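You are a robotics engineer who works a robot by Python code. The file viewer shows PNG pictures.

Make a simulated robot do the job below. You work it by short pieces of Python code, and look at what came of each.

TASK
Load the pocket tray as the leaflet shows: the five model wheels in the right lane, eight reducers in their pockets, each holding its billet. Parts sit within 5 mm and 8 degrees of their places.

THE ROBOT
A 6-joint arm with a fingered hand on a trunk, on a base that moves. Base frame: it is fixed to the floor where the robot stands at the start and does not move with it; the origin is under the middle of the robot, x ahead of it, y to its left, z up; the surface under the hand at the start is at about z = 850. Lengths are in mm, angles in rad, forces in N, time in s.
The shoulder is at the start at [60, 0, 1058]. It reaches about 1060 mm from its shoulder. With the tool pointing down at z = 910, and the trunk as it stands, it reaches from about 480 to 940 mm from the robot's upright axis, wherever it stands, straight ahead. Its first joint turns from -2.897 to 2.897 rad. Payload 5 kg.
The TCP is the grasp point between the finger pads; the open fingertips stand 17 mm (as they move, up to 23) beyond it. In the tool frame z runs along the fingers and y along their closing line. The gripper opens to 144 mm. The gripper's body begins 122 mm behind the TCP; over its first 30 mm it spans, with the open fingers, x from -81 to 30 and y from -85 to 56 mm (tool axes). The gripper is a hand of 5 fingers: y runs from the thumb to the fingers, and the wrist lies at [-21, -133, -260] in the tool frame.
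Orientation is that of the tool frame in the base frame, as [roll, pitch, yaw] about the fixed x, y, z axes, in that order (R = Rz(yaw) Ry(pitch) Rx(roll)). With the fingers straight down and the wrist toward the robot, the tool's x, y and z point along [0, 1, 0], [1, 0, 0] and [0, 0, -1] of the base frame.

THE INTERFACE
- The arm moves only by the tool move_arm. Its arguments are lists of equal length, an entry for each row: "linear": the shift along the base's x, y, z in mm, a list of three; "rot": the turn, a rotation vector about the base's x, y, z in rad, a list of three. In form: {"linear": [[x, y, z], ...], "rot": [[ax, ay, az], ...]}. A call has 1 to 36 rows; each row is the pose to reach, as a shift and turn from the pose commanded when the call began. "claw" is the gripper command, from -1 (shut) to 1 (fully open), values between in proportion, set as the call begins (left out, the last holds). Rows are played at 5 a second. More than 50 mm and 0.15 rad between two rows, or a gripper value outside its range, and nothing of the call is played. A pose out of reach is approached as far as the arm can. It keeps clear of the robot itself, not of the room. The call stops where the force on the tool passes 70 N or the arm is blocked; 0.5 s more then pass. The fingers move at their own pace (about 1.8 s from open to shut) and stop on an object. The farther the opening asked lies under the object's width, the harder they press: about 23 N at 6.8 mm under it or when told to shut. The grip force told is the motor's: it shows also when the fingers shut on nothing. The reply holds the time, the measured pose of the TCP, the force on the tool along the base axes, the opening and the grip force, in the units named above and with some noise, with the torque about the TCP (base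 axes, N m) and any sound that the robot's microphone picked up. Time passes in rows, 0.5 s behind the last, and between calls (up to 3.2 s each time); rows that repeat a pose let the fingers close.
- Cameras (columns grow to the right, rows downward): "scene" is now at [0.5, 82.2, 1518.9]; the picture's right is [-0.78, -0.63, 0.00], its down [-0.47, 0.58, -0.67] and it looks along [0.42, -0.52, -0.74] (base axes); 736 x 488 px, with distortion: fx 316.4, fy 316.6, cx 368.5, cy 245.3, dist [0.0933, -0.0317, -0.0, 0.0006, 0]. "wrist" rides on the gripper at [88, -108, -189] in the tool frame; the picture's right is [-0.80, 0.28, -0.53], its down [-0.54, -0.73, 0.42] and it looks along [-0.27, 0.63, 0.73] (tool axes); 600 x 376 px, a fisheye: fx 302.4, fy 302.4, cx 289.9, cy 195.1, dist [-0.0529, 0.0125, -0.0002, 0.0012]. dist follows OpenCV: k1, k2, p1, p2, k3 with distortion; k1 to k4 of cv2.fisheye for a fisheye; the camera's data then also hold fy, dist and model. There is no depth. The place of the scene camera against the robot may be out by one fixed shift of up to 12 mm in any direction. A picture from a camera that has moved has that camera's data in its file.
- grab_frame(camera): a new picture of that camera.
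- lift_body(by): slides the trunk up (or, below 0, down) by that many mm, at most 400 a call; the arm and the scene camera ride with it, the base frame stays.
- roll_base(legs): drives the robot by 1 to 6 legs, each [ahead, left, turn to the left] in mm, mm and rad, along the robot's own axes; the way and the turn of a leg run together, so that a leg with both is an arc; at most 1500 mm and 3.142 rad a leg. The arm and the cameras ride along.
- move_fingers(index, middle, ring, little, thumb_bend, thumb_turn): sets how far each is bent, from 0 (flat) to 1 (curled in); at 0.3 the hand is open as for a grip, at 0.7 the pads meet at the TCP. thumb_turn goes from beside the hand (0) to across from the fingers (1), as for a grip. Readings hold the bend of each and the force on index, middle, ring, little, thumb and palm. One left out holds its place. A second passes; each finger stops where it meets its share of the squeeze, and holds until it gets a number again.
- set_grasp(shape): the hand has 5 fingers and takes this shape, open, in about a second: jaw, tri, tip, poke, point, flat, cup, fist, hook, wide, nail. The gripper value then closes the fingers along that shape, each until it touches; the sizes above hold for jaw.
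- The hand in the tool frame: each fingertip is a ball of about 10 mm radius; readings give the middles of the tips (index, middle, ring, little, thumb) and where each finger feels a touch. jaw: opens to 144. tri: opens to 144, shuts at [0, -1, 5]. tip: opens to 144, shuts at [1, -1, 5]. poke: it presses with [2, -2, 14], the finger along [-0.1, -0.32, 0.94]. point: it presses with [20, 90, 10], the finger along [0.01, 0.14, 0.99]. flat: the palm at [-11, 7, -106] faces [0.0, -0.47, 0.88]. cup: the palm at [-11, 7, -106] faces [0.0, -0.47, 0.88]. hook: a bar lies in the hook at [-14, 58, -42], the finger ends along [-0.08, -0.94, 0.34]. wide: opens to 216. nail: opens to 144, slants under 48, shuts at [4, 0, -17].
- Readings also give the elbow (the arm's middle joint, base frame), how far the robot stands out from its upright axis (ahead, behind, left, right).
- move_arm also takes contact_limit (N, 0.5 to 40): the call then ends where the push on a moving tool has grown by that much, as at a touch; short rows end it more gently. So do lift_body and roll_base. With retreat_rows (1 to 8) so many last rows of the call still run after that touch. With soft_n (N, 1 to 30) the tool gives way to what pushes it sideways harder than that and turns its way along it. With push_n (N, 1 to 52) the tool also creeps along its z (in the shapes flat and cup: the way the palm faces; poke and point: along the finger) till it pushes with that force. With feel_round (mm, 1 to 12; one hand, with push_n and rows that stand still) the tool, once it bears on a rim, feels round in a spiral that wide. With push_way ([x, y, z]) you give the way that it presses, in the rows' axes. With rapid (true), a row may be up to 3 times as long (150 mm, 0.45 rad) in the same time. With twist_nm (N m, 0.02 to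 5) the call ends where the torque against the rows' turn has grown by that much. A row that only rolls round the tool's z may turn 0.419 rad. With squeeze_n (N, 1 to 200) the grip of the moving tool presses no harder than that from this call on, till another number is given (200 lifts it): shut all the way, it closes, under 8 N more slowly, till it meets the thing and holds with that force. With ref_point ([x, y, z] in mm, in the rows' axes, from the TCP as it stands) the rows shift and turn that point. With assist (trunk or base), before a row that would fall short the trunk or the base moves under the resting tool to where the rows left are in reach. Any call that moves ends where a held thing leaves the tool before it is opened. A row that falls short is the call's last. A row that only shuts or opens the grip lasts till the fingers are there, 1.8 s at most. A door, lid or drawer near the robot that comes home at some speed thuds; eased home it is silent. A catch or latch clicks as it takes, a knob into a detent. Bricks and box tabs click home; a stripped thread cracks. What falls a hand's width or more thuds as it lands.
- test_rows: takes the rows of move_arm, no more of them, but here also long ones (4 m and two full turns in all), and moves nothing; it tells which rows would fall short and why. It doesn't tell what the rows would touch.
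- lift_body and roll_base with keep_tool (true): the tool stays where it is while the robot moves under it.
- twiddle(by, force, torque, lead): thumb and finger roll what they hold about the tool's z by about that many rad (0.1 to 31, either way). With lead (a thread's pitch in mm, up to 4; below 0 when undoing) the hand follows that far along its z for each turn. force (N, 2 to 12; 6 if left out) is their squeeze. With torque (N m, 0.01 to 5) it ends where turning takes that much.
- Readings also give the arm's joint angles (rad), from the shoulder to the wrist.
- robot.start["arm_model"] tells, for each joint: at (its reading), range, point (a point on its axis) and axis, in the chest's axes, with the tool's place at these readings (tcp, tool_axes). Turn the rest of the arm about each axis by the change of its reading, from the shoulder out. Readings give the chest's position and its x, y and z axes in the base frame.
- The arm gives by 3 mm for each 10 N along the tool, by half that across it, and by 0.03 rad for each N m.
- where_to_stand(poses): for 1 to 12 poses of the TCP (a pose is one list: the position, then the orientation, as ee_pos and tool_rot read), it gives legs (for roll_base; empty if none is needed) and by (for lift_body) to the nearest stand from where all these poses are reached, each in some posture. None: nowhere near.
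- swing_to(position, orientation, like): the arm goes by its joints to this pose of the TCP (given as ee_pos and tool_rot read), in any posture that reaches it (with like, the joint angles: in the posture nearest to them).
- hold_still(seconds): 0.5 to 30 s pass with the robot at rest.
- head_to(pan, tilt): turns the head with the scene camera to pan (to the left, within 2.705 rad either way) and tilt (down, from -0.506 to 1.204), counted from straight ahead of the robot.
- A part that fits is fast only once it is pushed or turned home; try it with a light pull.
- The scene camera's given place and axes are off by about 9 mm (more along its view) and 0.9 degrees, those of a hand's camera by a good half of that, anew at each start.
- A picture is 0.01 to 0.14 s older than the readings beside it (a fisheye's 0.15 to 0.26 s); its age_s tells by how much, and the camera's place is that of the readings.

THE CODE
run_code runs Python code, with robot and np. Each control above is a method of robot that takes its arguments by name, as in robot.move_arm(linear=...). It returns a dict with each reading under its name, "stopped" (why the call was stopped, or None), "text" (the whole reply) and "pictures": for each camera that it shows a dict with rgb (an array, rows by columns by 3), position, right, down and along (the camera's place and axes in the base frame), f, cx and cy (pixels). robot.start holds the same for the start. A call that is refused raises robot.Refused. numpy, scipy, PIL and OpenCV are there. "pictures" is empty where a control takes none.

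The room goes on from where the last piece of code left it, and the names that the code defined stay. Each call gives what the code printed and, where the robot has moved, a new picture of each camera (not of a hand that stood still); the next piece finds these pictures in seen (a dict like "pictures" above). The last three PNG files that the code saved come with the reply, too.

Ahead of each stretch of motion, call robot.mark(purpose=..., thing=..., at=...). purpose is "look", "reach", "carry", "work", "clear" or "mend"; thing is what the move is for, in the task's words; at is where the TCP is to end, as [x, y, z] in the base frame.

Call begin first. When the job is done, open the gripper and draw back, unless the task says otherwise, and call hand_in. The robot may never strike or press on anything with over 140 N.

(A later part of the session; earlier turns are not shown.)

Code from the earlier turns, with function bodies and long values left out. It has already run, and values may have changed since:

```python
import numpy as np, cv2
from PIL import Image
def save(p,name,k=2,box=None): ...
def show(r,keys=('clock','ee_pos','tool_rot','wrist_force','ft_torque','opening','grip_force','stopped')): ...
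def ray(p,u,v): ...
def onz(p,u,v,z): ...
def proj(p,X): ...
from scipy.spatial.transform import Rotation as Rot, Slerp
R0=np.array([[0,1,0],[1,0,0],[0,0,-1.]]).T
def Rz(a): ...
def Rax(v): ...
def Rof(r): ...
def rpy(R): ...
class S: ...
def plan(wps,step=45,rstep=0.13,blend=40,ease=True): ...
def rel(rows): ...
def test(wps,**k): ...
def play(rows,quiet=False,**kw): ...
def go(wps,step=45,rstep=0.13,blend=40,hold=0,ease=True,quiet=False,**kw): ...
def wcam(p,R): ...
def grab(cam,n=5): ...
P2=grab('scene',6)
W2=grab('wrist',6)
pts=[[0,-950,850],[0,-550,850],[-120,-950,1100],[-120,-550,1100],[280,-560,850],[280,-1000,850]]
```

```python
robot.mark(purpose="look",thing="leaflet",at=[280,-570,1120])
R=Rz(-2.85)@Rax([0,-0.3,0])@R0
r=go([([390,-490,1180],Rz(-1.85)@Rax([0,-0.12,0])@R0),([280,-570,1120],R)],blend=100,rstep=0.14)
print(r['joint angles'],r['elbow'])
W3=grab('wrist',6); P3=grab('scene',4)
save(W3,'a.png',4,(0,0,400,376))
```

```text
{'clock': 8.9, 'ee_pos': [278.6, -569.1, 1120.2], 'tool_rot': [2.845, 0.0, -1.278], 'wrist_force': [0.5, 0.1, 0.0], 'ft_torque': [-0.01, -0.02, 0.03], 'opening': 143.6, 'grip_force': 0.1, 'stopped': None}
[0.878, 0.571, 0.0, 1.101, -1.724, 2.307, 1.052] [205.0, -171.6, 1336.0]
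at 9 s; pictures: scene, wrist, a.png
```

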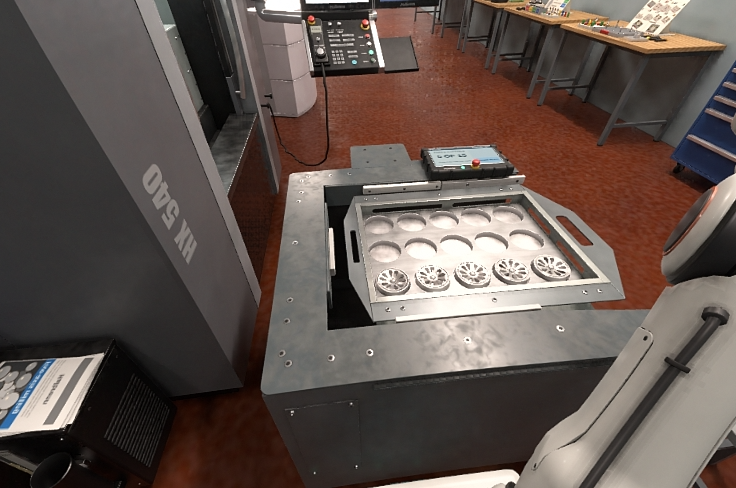

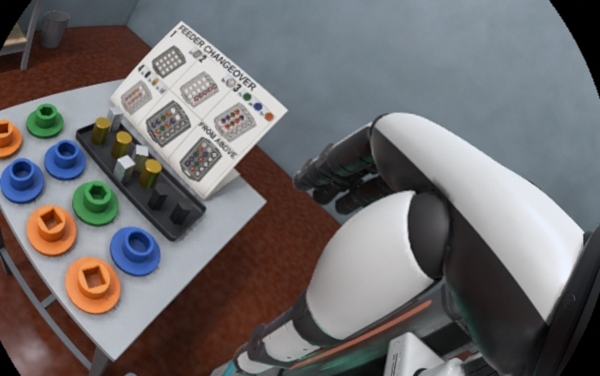

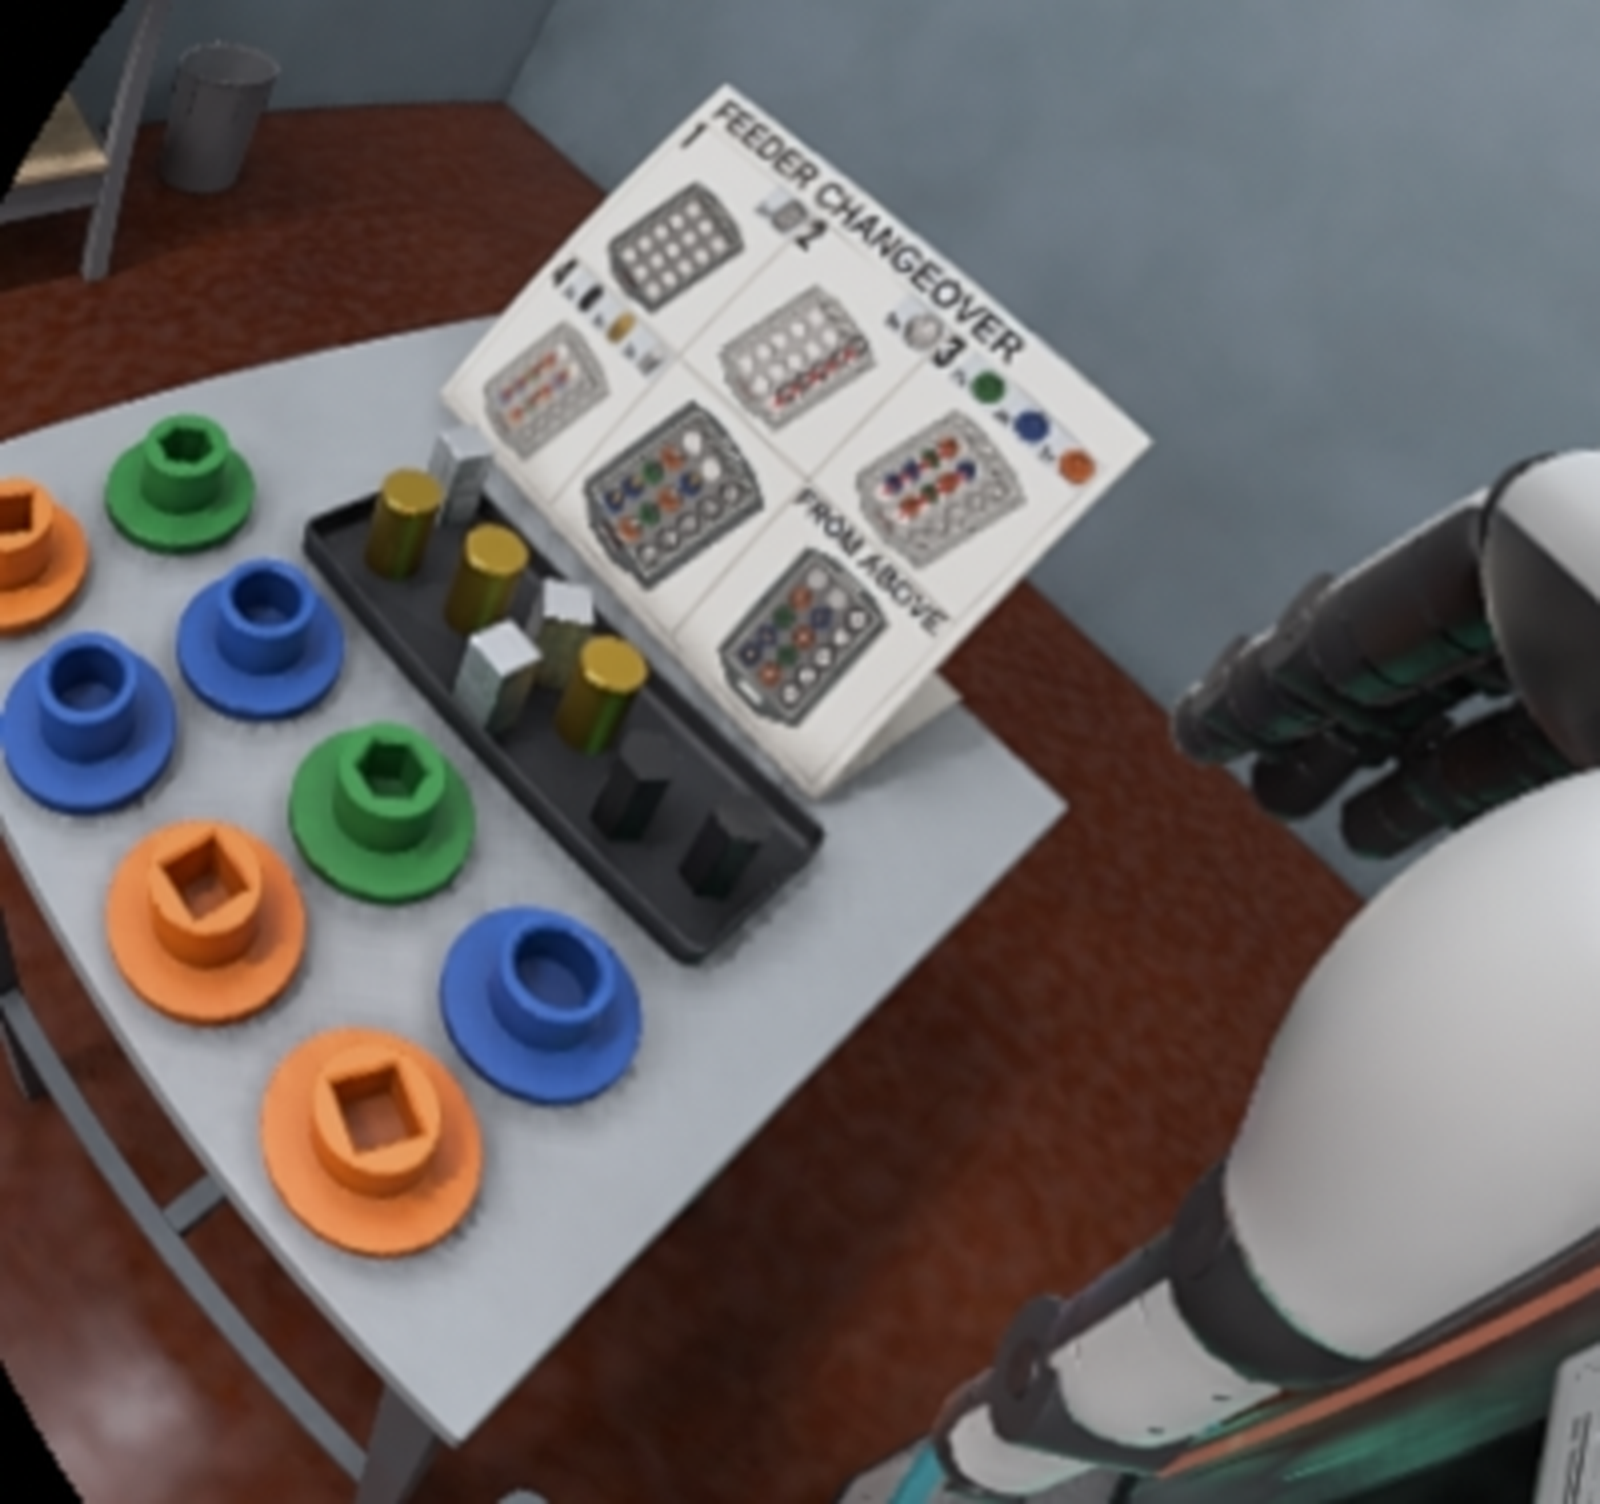

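```python
def tri(obs):
    A=np.zeros((3,3)); b=np.zeros(3)
    for p,uv in obs:
        d=ray(p,*uv); M=np.eye(3)-np.outer(d,d); A+=M; b+=M@np.array(p['position'])
    X=np.linalg.solve(A,b)
    return X,[np.round(proj(p,X)[0]-uv,1).tolist() for p,uv in obs]
def px(X,Y,k=4,o=(0,0)): return ((X+0.5)/k-0.5+o[0],(Y+0.5)/k-0.5+o[1])
print('table corner',tri([(W3,px(457,1445)),(P2,(682,375))]))
print('blue top',tri([(W3,px(556,965)),(W2,px(385,473,7,(310,270)))]))
print('brass1',tri([(W3,px(612,662)),(W2,px(688,600,7,(310,270)))]))
print('brass2',tri([(W3,px(496,548)),(W2,px(786,463,7,(310,270)))]))
print('brass3',tri([(W3,px(411,490)),(W2,px(826,357,7,(310,270)))]))
print('leaf BL',tri([(W3,px(440,393)),(W2,px(918,437,7,(310,270)))]))
# rectify leaflet through a homography of rays
def rectquad(p,quad,w,h,name):
    ds=np.array([ray(p,*q) for q in quad]); a=ds.mean(0); a/=np.linalg.norm(a)
    e1=np.cross(a,[0,0,1]); e1/=np.linalg.norm(e1); e2=np.cross(a,e1)
    n=np.stack([ds@e1/(ds@a),ds@e2/(ds@a)],1)
    H=cv2.getPerspectiveTransform(np.float32([[0,0],[w,0],[w,h],[0,h]]),np.float32(n))
    U,V=np.meshgrid(np.arange(w),np.arange(h)); q=H@np.stack([U.ravel(),V.ravel(),np.ones(U.size)]); q=q[:2]/q[2]
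    X=np.array(p['position'])+100*(a[None]+q[0][:,None]*e1+q[1][:,None]*e2)
    m=proj(p,X).reshape(h,w,2).astype(np.float32)
    im=cv2.remap(p['rgb'],m[...,0],m[...,1],cv2.INTER_LANCZOS4); Image.fromarray(im).save(name); return im
W3=grab('wrist',16)
im=rectquad(W3,[px(727,85),px(1153,440),px(815,795),px(440,393)],1400,1000,'a.png')
```

```text
table corner (array([ 345.61910285, -628.02483029,  756.53073003]), [[0.6, -3.9], [-3.9, -2.0]])
blue top (array([ 159.87396549, -743.33017302,  792.16811675]), [[-0.1, 0.2], [0.1, 0.1]])
brass1 (array([   9.64339027, -862.96196211,  807.70928054]), [[-0.3, 0.7], [0.5, 0.1]])
brass2 (array([  16.97884094, -969.5360571 ,  805.9157318 ]), [[-0.4, 0.8], [0.6, 0.1]])
brass3 (array([   38.75443875, -1037.04508087,   803.8445051 ]), [[-0.5, 1.0], [0.7, 0.1]])
leaf BL (array([  -90.46823806, -1171.75299272,   751.88276056]), [[-0.7, 1.3], [1.0, 0.1]])
at 9 s; pictures: a.png
```

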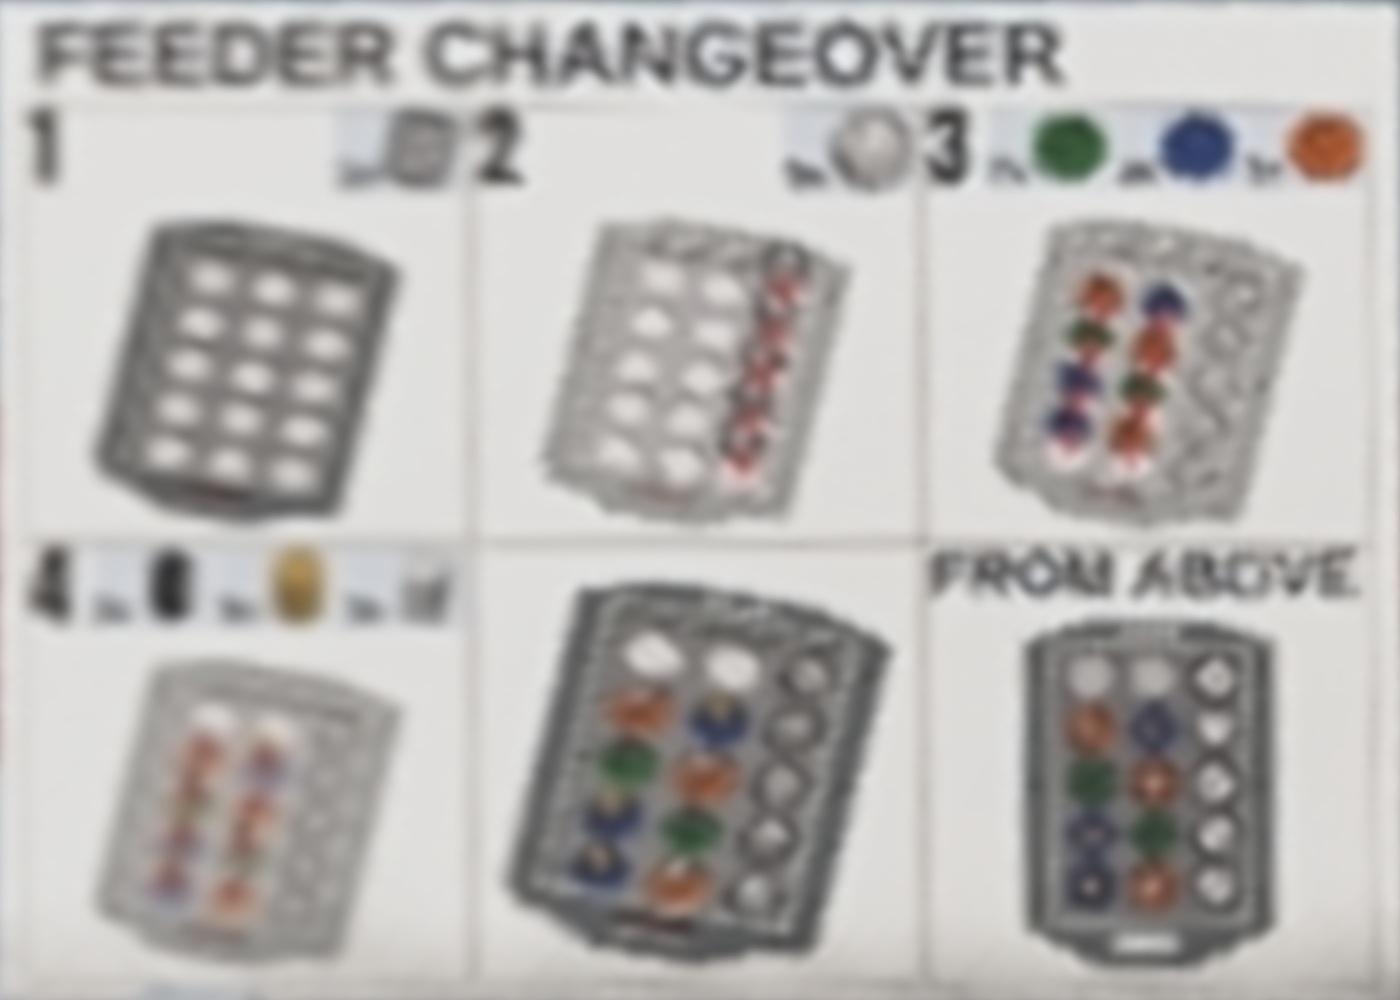

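```python
from scipy.optimize import least_squares
quad=[px(727,85),px(1153,440),px(815,795),px(440,393)]
def leaf(x):
    o=np.array([x[0],x[1],752]); ex=np.array([-np.sin(x[2]),np.cos(x[2]),0]); n=np.array([np.cos(x[2]),np.sin(x[2]),0])
    up=np.array([0,0,1])*np.cos(x[3])-n*np.sin(x[3])
    return np.array([o+up*x[5],o+up*x[5]+ex*x[4],o+ex*x[4],o])
f=least_squares(lambda x:(proj(W3,leaf(x))-quad).ravel(),[-90,-1170,0,0.3,420,300]); print(f.x.round(2),f.fun.round(1)); LF=leaf(f.x); print(LF.round())
def ortho(p,z,x0,x1,y0,y1,s=2,name=None,grid=50):
    # picture: up = +x, left = +y
    xs=x1-(np.arange(int((x1-x0)*s))+0.5)/s; ys=y1-(np.arange(int((y1-y0)*s))+0.5)/s
    Y,X=np.meshgrid(ys,xs); m=proj(p,np.stack([X.ravel(),Y.ravel(),np.full(X.size,z)],1)).reshape(*X.shape,2).astype(np.float32)
    im=cv2.remap(p['rgb'],m[...,0],m[...,1],cv2.INTER_CUBIC)
    if grid:
        for x in range(int(np.ceil(x0/grid))*grid,int(x1),grid):
            v=int((x1-x)*s); cv2.line(im,(0,v),(12,v),(255,0,0),1); cv2.putText(im,str(x),(14,v+4),0,0.4,(255,0,0),1)
            for y in range(int(np.ceil(y0/grid))*grid,int(y1),grid):
                cv2.drawMarker(im,(int((y1-y)*s),v),(255,0,255),0,7,1)
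        for y in range(int(np.ceil(y0/grid))*grid,int(y1),grid):
            u=int((y1-y)*s); cv2.line(im,(u,0),(u,12),(255,0,0),1); cv2.putText(im,str(y),(u-16,24),0,0.4,(255,0,0),1)
    if name: Image.fromarray(im).save(name)
    return im
ortho(W3,752,-200,400,-1300,-600,2,'a.png')
oa=(330,135)
for nm,a,b in [('hub3',(712,692),(418,815)),('hub2',(516,712),(205,861)),('hub4',(909,677),(624,770)),('hub5',(1106,659),(818,733)),('scr n mid',(824,824),(487,1028)),('scr nr1',(1275,786),(925,906)),('scr nr2',(1348,779),(987,889)),('scr fr1',(855,272),(693,238)),('scr fr2',(905,269),(739,238)),('scr fmid',(548,297),(363,251)),('cart',(1152,966),(772,1201)),('estop',(730,137),(585,89))]:
    print(nm,tri([(P2,px(*a,5,oa)),(W2,px(*b))]))
```

```text
[-9.75500e+01 -1.17803e+03 -1.00000e-02  5.40000e-01  4.33450e+02
  3.09060e+02] [-0.1  0.3 -0.1 -0.4  0.1  0.4  0.1 -0.3]
[[ -256. -1177.  1017.]
 [ -253.  -744.  1017.]
 [  -95.  -745.   752.]
 [  -98. -1178.   752.]]
hub3 (array([ 693.64181953, -250.22645916,  766.68174735]), [[-0.6, -0.5], [0.8, 0.6]])
hub2 (array([ 692.80433683, -121.52551541,  765.81769919]), [[-1.2, -1.2], [1.7, 1.7]])
hub4 (array([ 694.07241342, -377.00866562,  767.19457053]), [[-0.8, -0.4], [0.9, 0.5]])
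hub5 (array([ 690.92356632, -500.18060864,  774.02526545]), [[-0.5, -0.2], [0.5, 0.2]])
scr n mid (array([ 560.31068814, -255.37224927,  805.86562716]), [[-1.7, -1.0], [2.1, 1.2]])
scr nr1 (array([ 561.49276591, -509.19417839,  807.66995201]), [[-1.6, -0.3], [1.5, 0.4]])
scr nr2 (array([ 560.98613282, -549.28053994,  809.71854349]), [[-1.4, -0.2], [1.3, 0.3]])
scr fr1 (array([1144.90951172, -530.33043414,  767.63108039]), [[0.2, 0.2], [-0.2, -0.3]])
scr fr2 (array([1139.91480986, -569.33802842,  771.36803951]), [[0.1, 0.1], [-0.1, -0.1]])
scr fmid (array([1124.76410106, -256.34915517,  782.35618667]), [[-0.5, -0.9], [0.5, 1.3]])
cart (array([ 437.88534758, -354.19148804,  842.69061204]), [[-2.5, -0.8], [2.6, 0.8]])
estop (array([1218.4471882 , -423.94329015,  862.96509502]), [[-0.1, -0.3], [0.1, 0.3]])
at 9 s; pictures: a.png
```

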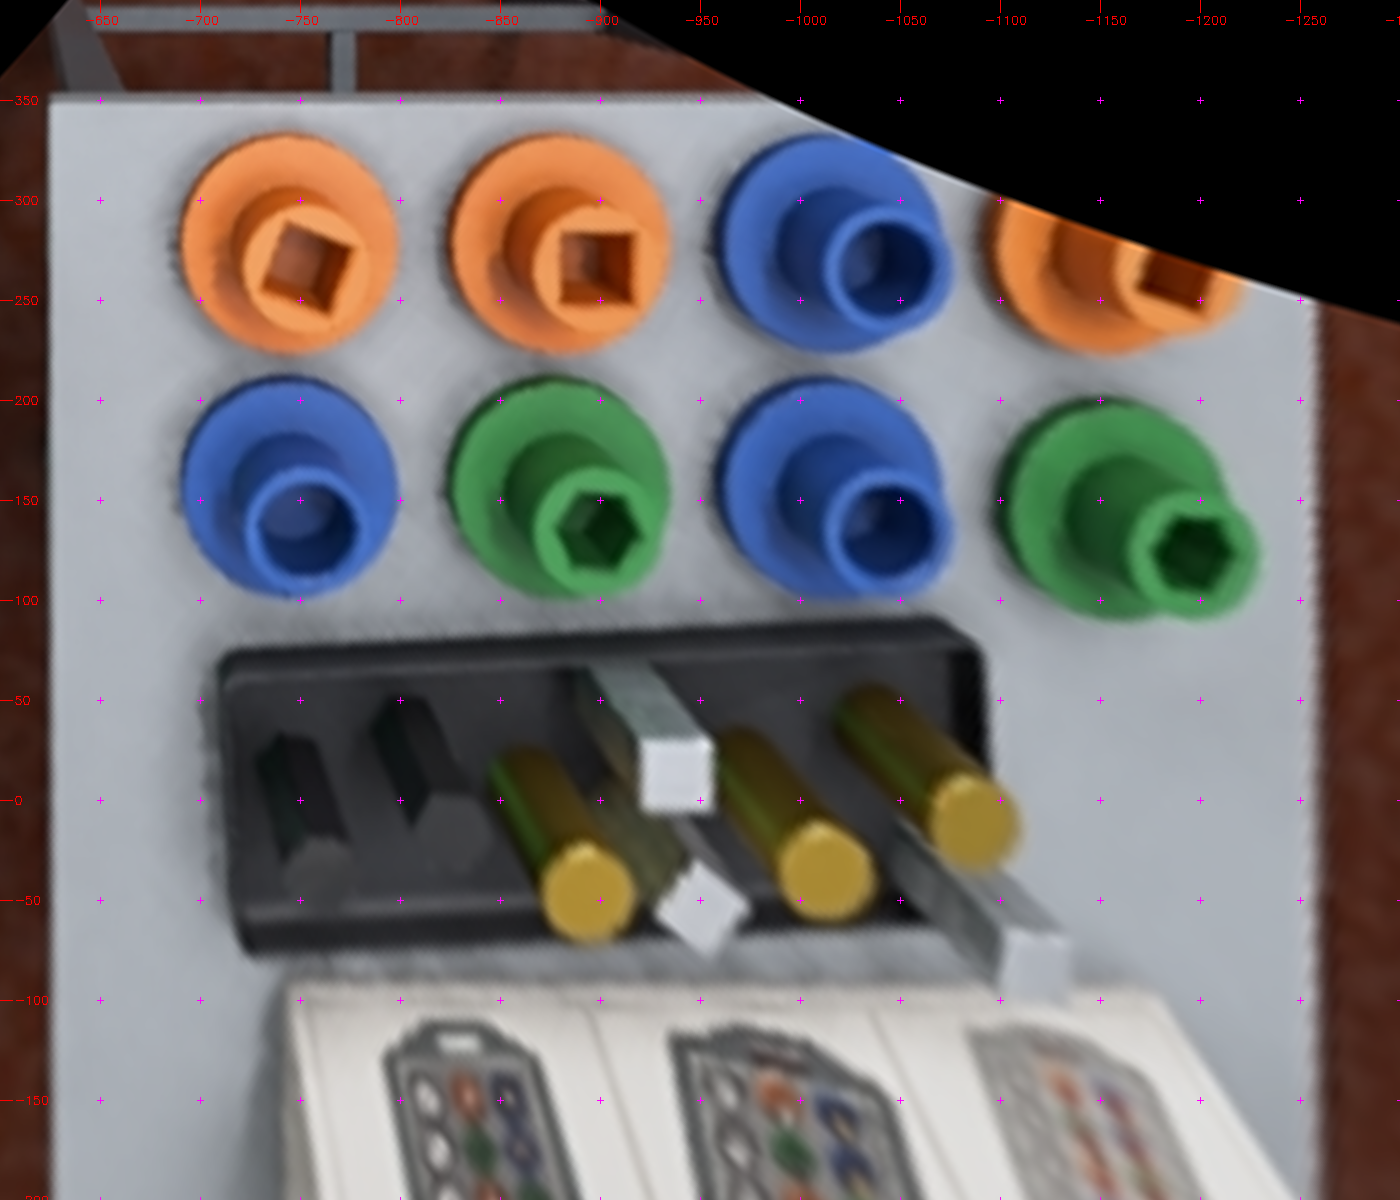

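```python
AM=robot.start['arm_model']; JI=[0,1,3,4,5,6]
q0=np.array(AM['at']); JP=np.array(AM['point']); JA=np.array(AM['axis']); JR=np.array(AM['range'])
def fk(q,links=False):
    R=np.eye(3); t=np.zeros(3); L=[]
    for i in JI:
        L.append(R@JP[i]+t)
        Ri=Rax(JA[i]/np.linalg.norm(JA[i])*(q[i]-q0[i])); t=t+R@(JP[i]-Ri@JP[i]); R=R@Ri
    p=R@np.array(AM['tcp'])+t; Rt=R@np.array(AM['tool_axes']).T
    return (p,Rt,L) if links else (p,Rt)
def chest(r=None):
    r=r or S.last; return np.array(r['chest position']),np.array(r['chest axes']).T
def ik(p,R,qs=None,ch=None):
    c,C=ch or chest(); pl=C.T@(np.array(p)-c); Rl=C.T@R
    qs=np.array(S.last['joint angles'] if qs is None else qs,float)
    def res(x):
        q=qs.copy(); q[JI]=x; a,b=fk(q); return np.r_[a-pl,300*Rot.from_matrix(b@Rl.T).as_rotvec()]
    f=least_squares(res,np.clip(qs[JI],JR[JI,0]+.021,JR[JI,1]-.021),bounds=(JR[JI,0]+.02,JR[JI,1]-.02),max_nfev=60)
    q=qs.copy(); q[JI]=f.x; return q,np.linalg.norm(f.fun)
c,C=chest(); a,b=fk(np.array(S.last['joint angles'])); print(C@a+c,S.last['ee_pos'],Rot.from_matrix(C@b@Rof(S.last).T).as_rotvec())
def lp(u,v): return LF[0]+(LF[1]-LF[0])*u/1400+(LF[3]-LF[0])*v/1000
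g=np.array(np.meshgrid([-82,-24,34],[-85,-12,60],[-184,-100,-20])).reshape(3,-1).T
HP=np.r_[g,[[0,0,18],[88,-108,-189],[-21,-133,-260]]]
def dbox(X,lo,hi): return np.linalg.norm(np.maximum(np.maximum(np.array(lo)-X,X-np.array(hi)),0),axis=1)-np.maximum(np.min(np.minimum(X-np.array(lo),np.array(hi)-X),axis=1),0)
ex=(LF[1]-LF[0]);ex/=np.linalg.norm(ex);ey=(LF[0]-LF[3]);ey/=np.linalg.norm(ey);en=np.cross(ex,ey)
def clear(p,R):
    X=HP@R.T+p; Lq=(X-LF[3])@np.array([ex,ey,en]).T
    return np.r_[dbox(Lq,[0,0,-200],[435,310,0]),dbox(X,[-80,-1100,0],[90,-700,825]),dbox(X,[90,-1220,0],[340,-685,805]),dbox(X,[-300,-1270,0],[355,-620,760])]
tg=np.array([lp(1090,780),lp(1150,835),lp(1050,640),lp(1260,640),lp(1050,950),lp(1260,950),lp(1070,150),lp(600,900),lp(600,650)])
def cost(x):
    q=np.zeros(7); q[JI]=x; a,b=fk(q); p=C@a+c; R=C@b; cam=wcam(p,R); uv=proj(cam,tg)
    v=cam['position']-tg[0]; d=np.linalg.norm(v); cs=v@en/d
    pen=np.r_[np.maximum(45-clear(p,R),0)*3,np.maximum(uv[:,0]-270,0),np.maximum(35-uv[:,0],0),np.maximum(uv[:,1]-300,0),np.maximum(25-uv[:,1],0),np.maximum(np.hypot(uv[:,0]-290,uv[:,1]-195)-270,0)]
    return np.r_[d/np.sqrt(max(cs,.1))/4,pen,(x-np.array(S.last['joint angles'])[JI])*6]
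f=least_squares(cost,np.array(S.last['joint angles'])[JI],bounds=(JR[JI,0]+.1,JR[JI,1]-.1))
q=np.zeros(7); q[JI]=f.x; a,b,L=fk(q,True); pL=C@a+c; RL=C@b; cam=wcam(pL,RL)
print(q.round(2),pL.round(),RL.round(2),cam['position'].round(),np.linalg.norm(cam['position']-tg[0]),(cam['position']-tg[0])@en,clear(pL,RL).min(),proj(cam,tg).round().tolist(),[(C@l+c).round().tolist() for l in L])
```

```text
[ 278.21456512 -571.70993647 1121.0407949 ] [278.6, -569.1, 1120.2] [ 0.00105374 -0.00109491 -0.00032151]
[ 1.46  1.43  0.    0.5  -2.29  1.79  0.44] [-143. -797.  951.] [[ 0.05 -0.36 -0.93]
 [-0.59 -0.77  0.26]
 [-0.81  0.53 -0.25]] [  77. -816.  869.] 216.48423065747133 207.7042287732067 44.38972560435559 [[97.0, 214.0], [77.0, 241.0], [149.0, 198.0], [157.0, 285.0], [29.0, 192.0], [35.0, 296.0], [279.0, 208.0], [79.0, 24.0], [154.0, 46.0]] [[60.0, -3.0, 886.0], [60.0, -3.0, 1058.0], [101.0, -356.0, 1070.0], [117.0, -492.0, 1060.0], [147.0, -751.0, 962.0], [79.0, -769.0, 971.0]]
at 9 s; pictures: none, as the robot has not moved
```

```python
def cost(x,wj,cl):
    q=np.zeros(7); q[JI]=x; a,b=fk(q); p=C@a+c; R=C@b; cam=wcam(p,R); uv=proj(cam,tg)
    v=cam['position']-tg[0]; d=np.linalg.norm(v); cs=v@en/d
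    pen=np.r_[np.maximum(cl-clear(p,R),0)*3,np.maximum(uv[:,0]-270,0),np.maximum(35-uv[:,0],0),np.maximum(uv[:,1]-300,0),np.maximum(25-uv[:,1],0),np.maximum(np.hypot(uv[:,0]-290,uv[:,1]-195)-270,0)]
    return np.r_[d/np.sqrt(max(cs,.1))/4,pen,(x-np.array(S.last['joint angles'])[JI])*wj]
sol=[]
for wj,cl in [(10,55),(16,55),(24,55)]:
    f=least_squares(cost,np.array(S.last['joint angles'])[JI],bounds=(JR[JI,0]+.1,JR[JI,1]-.1),args=(wj,cl))
    q=np.zeros(7); q[JI]=f.x; a,b,L=fk(q,True); pL=C@a+c; RL=C@b; cam=wcam(pL,RL); sol.append((pL,RL))
    rows=plan([(pL,RL)])
    print(q.round(2),pL.round(),RL.round(2).tolist(),cam['position'].round(),np.linalg.norm(cam['position']-tg[0]).round(),((cam['position']-tg[0])@en).round(),min(clear(*w).min() for w in rows).round(),proj(cam,tg).round().tolist(),[(C@l+c).round().tolist() for l in L])
    print(robot.test_rows(**rel(rows))['text'])
```

```text
[ 1.45  1.4   0.    0.52 -2.27  1.81  0.41] [-135. -793.  957.] [[0.06, -0.38, -0.92], [-0.58, -0.77, 0.28], [-0.82, 0.52, -0.26]] [  85. -813.  879.] 228.0 220.0 54.0 [[94.0, 206.0], [74.0, 232.0], [144.0, 192.0], [150.0, 275.0], [29.0, 185.0], [33.0, 283.0], [274.0, 204.0], [79.0, 25.0], [152.0, 45.0]] [[60.0, -3.0, 886.0], [60.0, -3.0, 1058.0], [105.0, -355.0, 1080.0], [122.0, -491.0, 1071.0], [154.0, -751.0, 974.0], [87.0, -767.0, 981.0]]
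every row is in reach
fingertips at the last pose, as now bent (base frame): [[-171.0, -860.0, 991.0], [-174.0, -846.0, 1012.0], [-170.0, -835.0, 1033.0], [-145.0, -828.0, 1056.0], [-107.0, -729.0, 915.0]]
[ 1.45  1.31  0.    0.69 -2.29  1.79  0.53] [-135. -789.  957.] [[0.08, -0.35, -0.93], [-0.6, -0.76, 0.24], [-0.8, 0.54, -0.27]] [  86. -805.  880.] 230.0 221.0 54.0 [[93.0, 208.0], [74.0, 234.0], [143.0, 193.0], [150.0, 276.0], [29.0, 188.0], [34.0, 285.0], [272.0, 204.0], [75.0, 32.0], [146.0, 50.0]] [[60.0, -3.0, 886.0], [60.0, -3.0, 1058.0], [105.0, -352.0, 1110.0], [122.0, -487.0, 1090.0], [153.0, -737.0, 972.0], [86.0, -756.0, 980.0]]
every row is in reach
fingertips at the last pose, as now bent (base frame): [[-168.0, -856.0, 993.0], [-172.0, -842.0, 1013.0], [-168.0, -830.0, 1033.0], [-144.0, -822.0, 1057.0], [-109.0, -726.0, 912.0]]
[ 1.44  1.24  0.    0.83 -2.32  1.78  0.69] [-134. -788.  955.] [[0.11, -0.32, -0.94], [-0.65, -0.74, 0.18], [-0.75, 0.59, -0.29]] [  89. -799.  880.] 233.0 223.0 54.0 [[94.0, 220.0], [76.0, 247.0], [142.0, 203.0], [155.0, 284.0], [29.0, 205.0], [40.0, 300.0], [270.0, 206.0], [64.0, 50.0], [135.0, 63.0]] [[60.0, -3.0, 886.0], [60.0, -3.0, 1058.0], [104.0, -348.0, 1134.0], [121.0, -480.0, 1104.0], [152.0, -722.0, 968.0], [86.0, -743.0, 976.0]]
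every row is in reach
fingertips at the last pose, as now bent (base frame): [[-164.0, -854.0, 995.0], [-168.0, -838.0, 1014.0], [-166.0, -825.0, 1034.0], [-142.0, -813.0, 1057.0], [-110.0, -727.0, 906.0]]
at 9 s; pictures: scene, wrist
```

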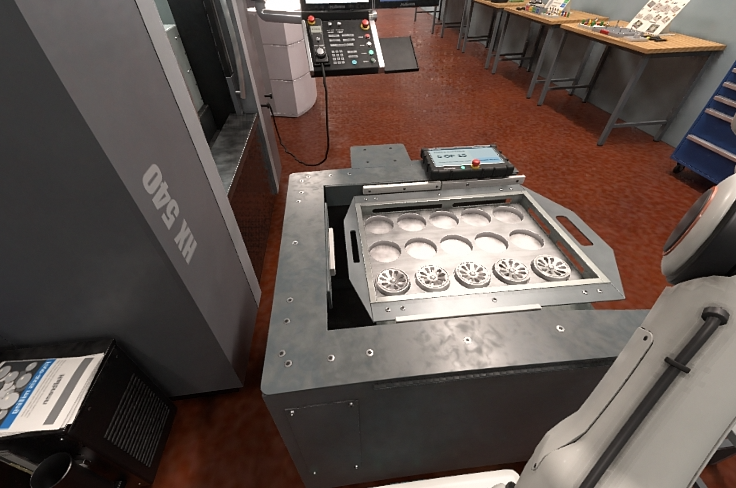

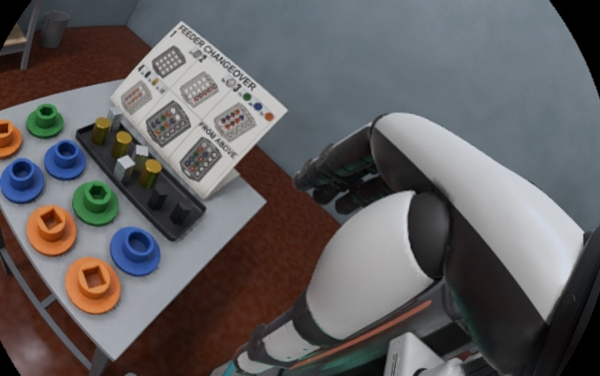

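```python
pL,RL=sol[2]
pm=S.p+(pL-S.p)*0.5; Rm=Slerp([0,1],Rot.from_matrix([S.R,RL]))(0.5).as_matrix()
robot.mark(purpose="look",thing="leaflet",at=pL.round().tolist())
r=go([(pm,Rm)])
W4=grab('wrist',10)
save(W4,'a.png',4,(0,0,400,376))
print(proj(W4,LF).round())
```

```text
{'clock': 11.1, 'ee_pos': [71.3, -679.7, 1038.0], 'tool_rot': [2.493, 0.437, -1.239], 'wrist_force': [-0.7, -0.2, -0.7], 'ft_torque': [-0.01, -0.01, -0.03], 'opening': 143.6, 'grip_force': 0.1, 'stopped': None}
[[186.  21.]
 [274. 190.]
 [121. 270.]
 [ 55.  67.]]
at 11 s; pictures: scene, wrist, a.png
```

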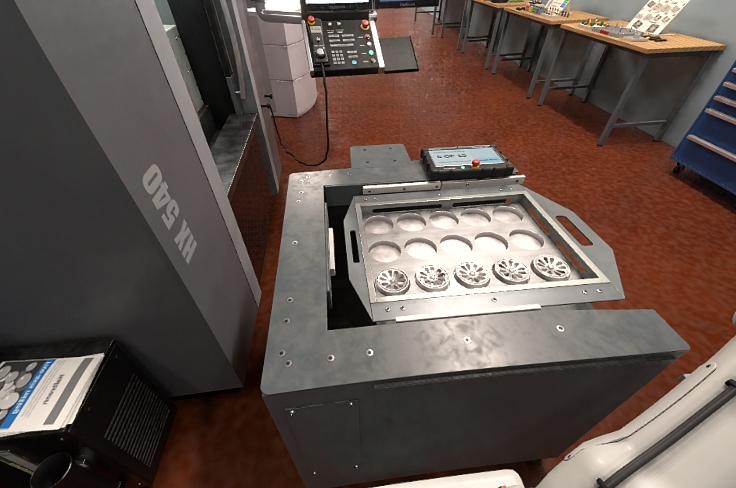

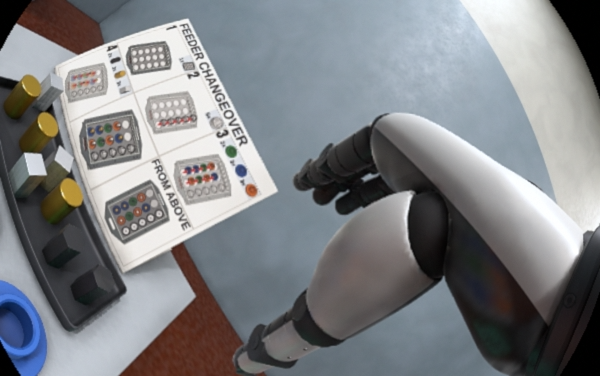

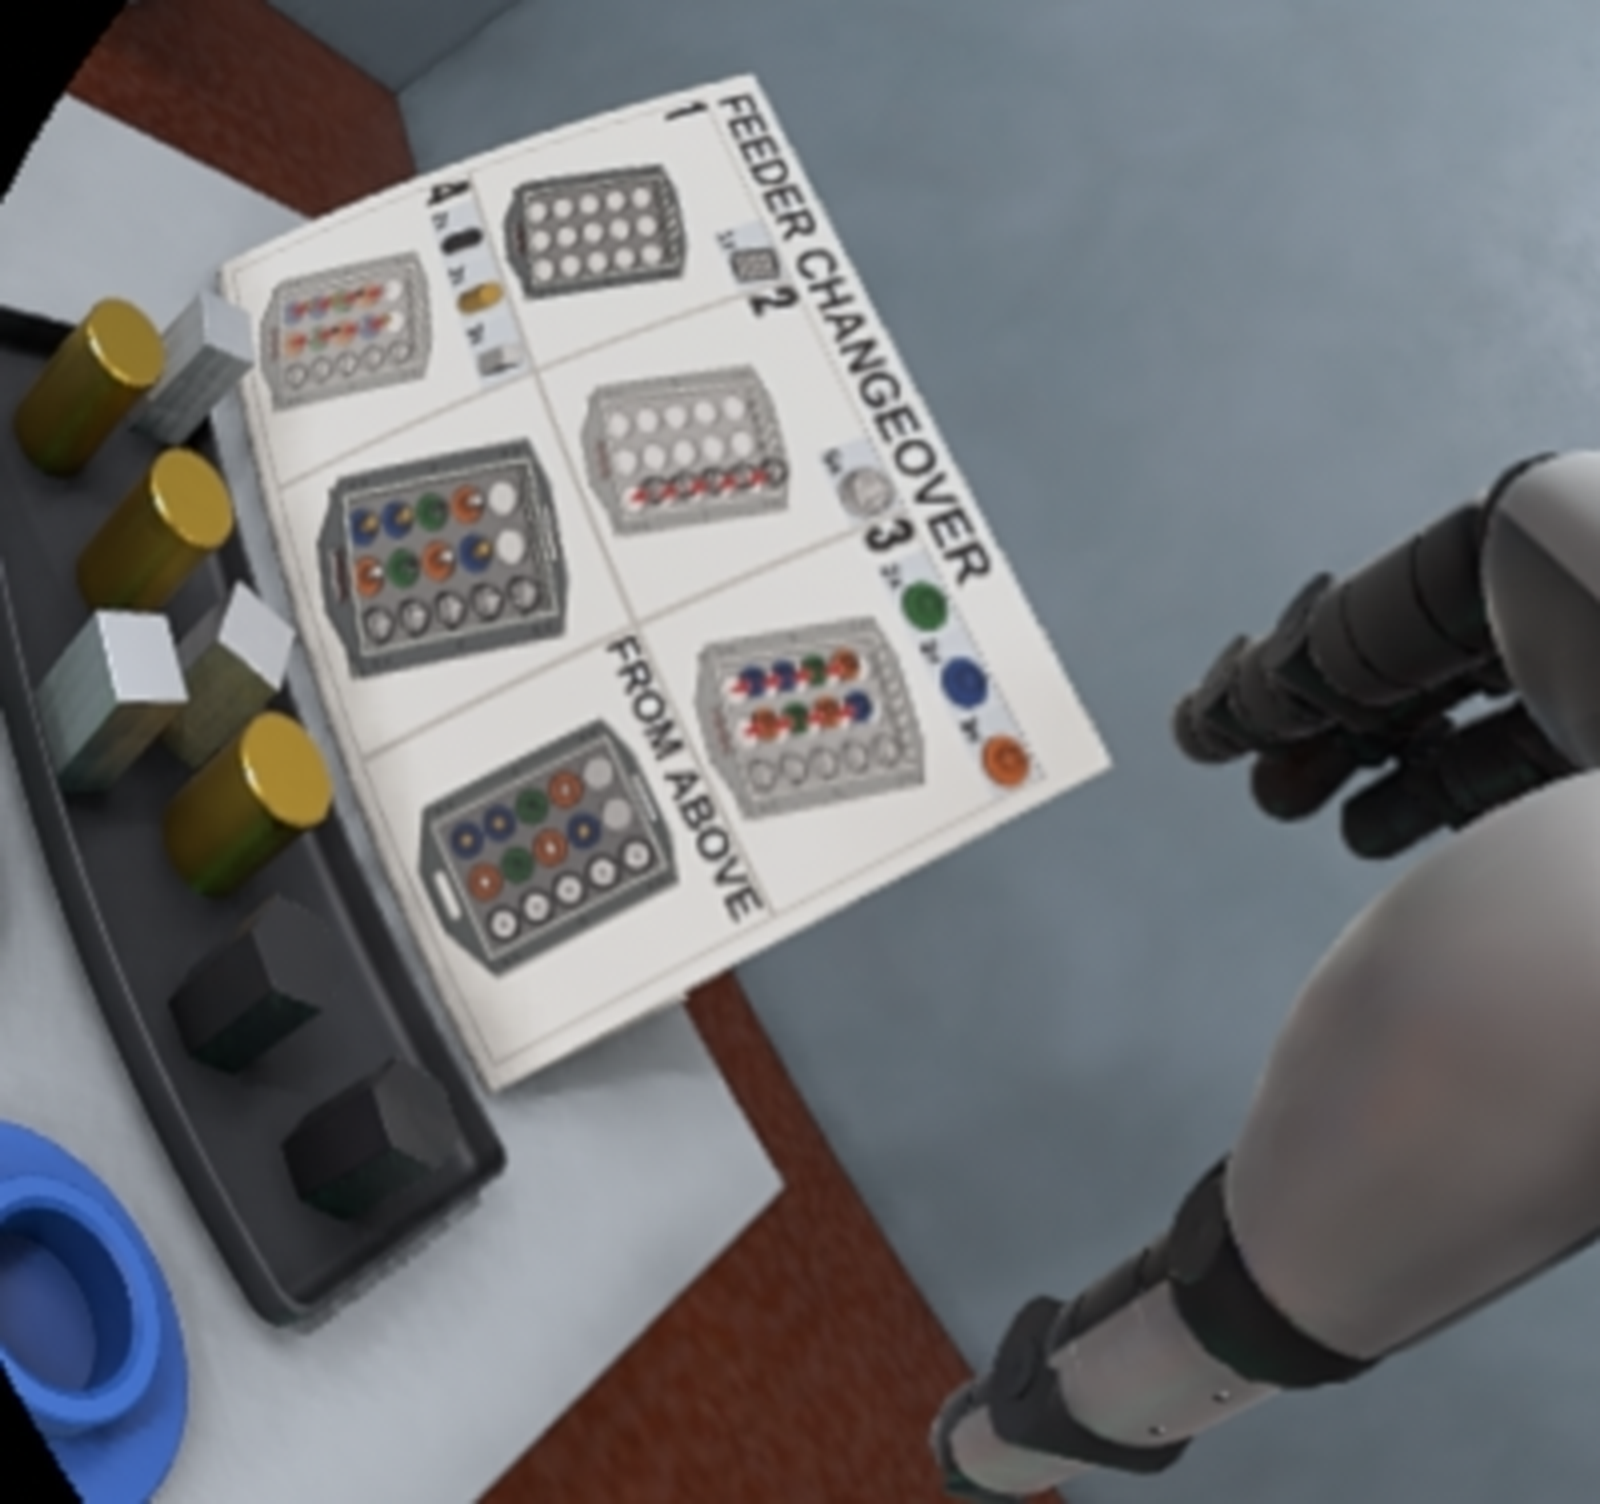

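```python
quad4=[px(753,73),px(1112,765),px(497,1090),px(219,268)]
T=[tri([(W3,a),(W4,b)]) for a,b in zip(quad,quad4)]
for t in T: print(t)
print('table corner back',tri([(W3,px(1068,805)),(W4,px(785,1186))]))
print('brass',tri([(W3,px(612,662)),(W4,px(286,769))]),tri([(W3,px(496,548)),(W4,px(191,497))]),tri([(W3,px(411,490)),(W4,px(126,343))]))
LF=np.array([t[0] for t in T])
ex=(LF[1]-LF[0]);ex/=np.linalg.norm(ex);ey=(LF[0]-LF[3]);ey/=np.linalg.norm(ey);en=np.cross(ex,ey)
tips=np.array(S.last['fingertips'])@RL.T+pL
print((tips-LF[3])@en, clear(pL,RL).min())
im=rectquad(W4,quad4,1400,1000,'a.png')
```

```text
(array([ -230.00316709, -1157.84821416,  1027.21870445]), [[-0.3, -0.1], [0.2, 0.3]])
(array([-233.54695636, -738.97416639, 1023.61645541]), [[0.0, -0.0], [-0.0, 0.0]])
(array([ -70.87453594, -739.35844484,  775.00842172]), [[0.0, 0.0], [0.0, -0.1]])
(array([  -92.56011307, -1173.4568994 ,   755.16146409]), [[-0.1, 0.0], [0.1, 0.0]])
table corner back (array([-272.12794269, -627.30176518,  757.06219657]), [[0.0, 0.0], [-0.0, -0.0]])
brass (array([  33.14082064, -849.19442925,  833.5383152 ]), [[0.0, 0.3], [0.2, -0.4]]) (array([  12.35223838, -972.77395128,  804.08703712]), [[0.0, -0.0], [-0.1, -0.0]]) (array([   36.60359704, -1038.04862949,   805.78341189]), [[0.1, -0.1], [-0.2, 0.0]])
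[48.91245487 53.0931066  64.87399059 96.67299776 57.30817736] 40.2362732408309
at 11 s; pictures: a.png
```

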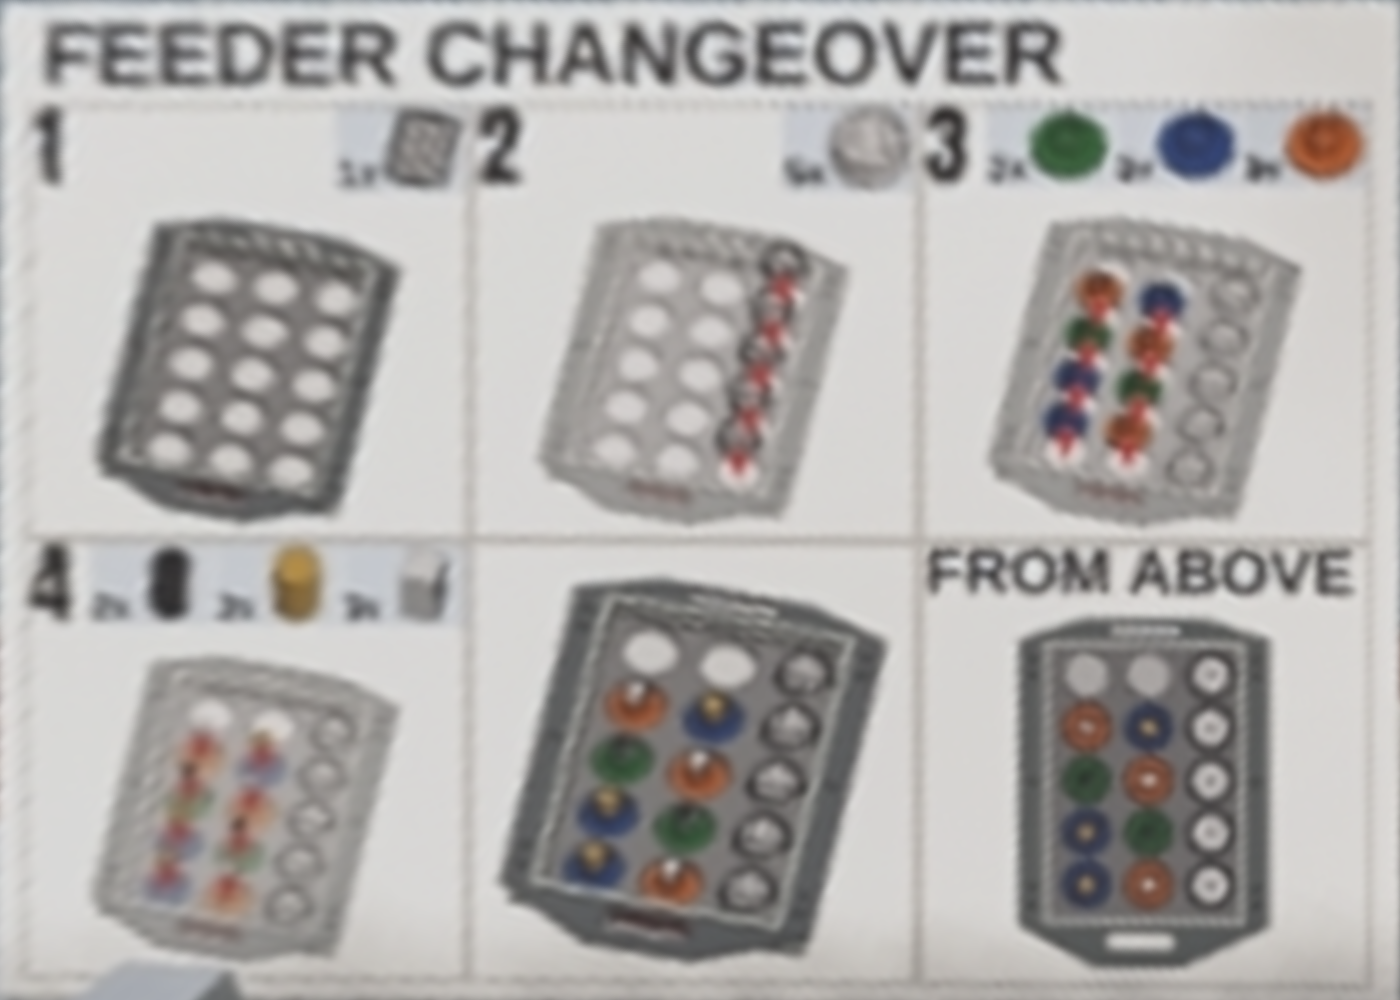

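```python
pL2=pL+np.array([10,0,6])
r=go([(pL2,RL)],step=35)
W5=grab('wrist',30)
save(W5,'a.png',4,(0,0,400,376))
```

```text
{'clock': 14.0, 'ee_pos': [-124.1, -788.5, 959.3], 'tool_rot': [2.027, 0.854, -1.404], 'wrist_force': [0.1, 0.0, 0.1], 'ft_torque': [-0.02, -0.04, 0.02], 'opening': 143.6, 'grip_force': 0.0, 'stopped': None}
at 14 s; pictures: scene, wrist, a.png
```

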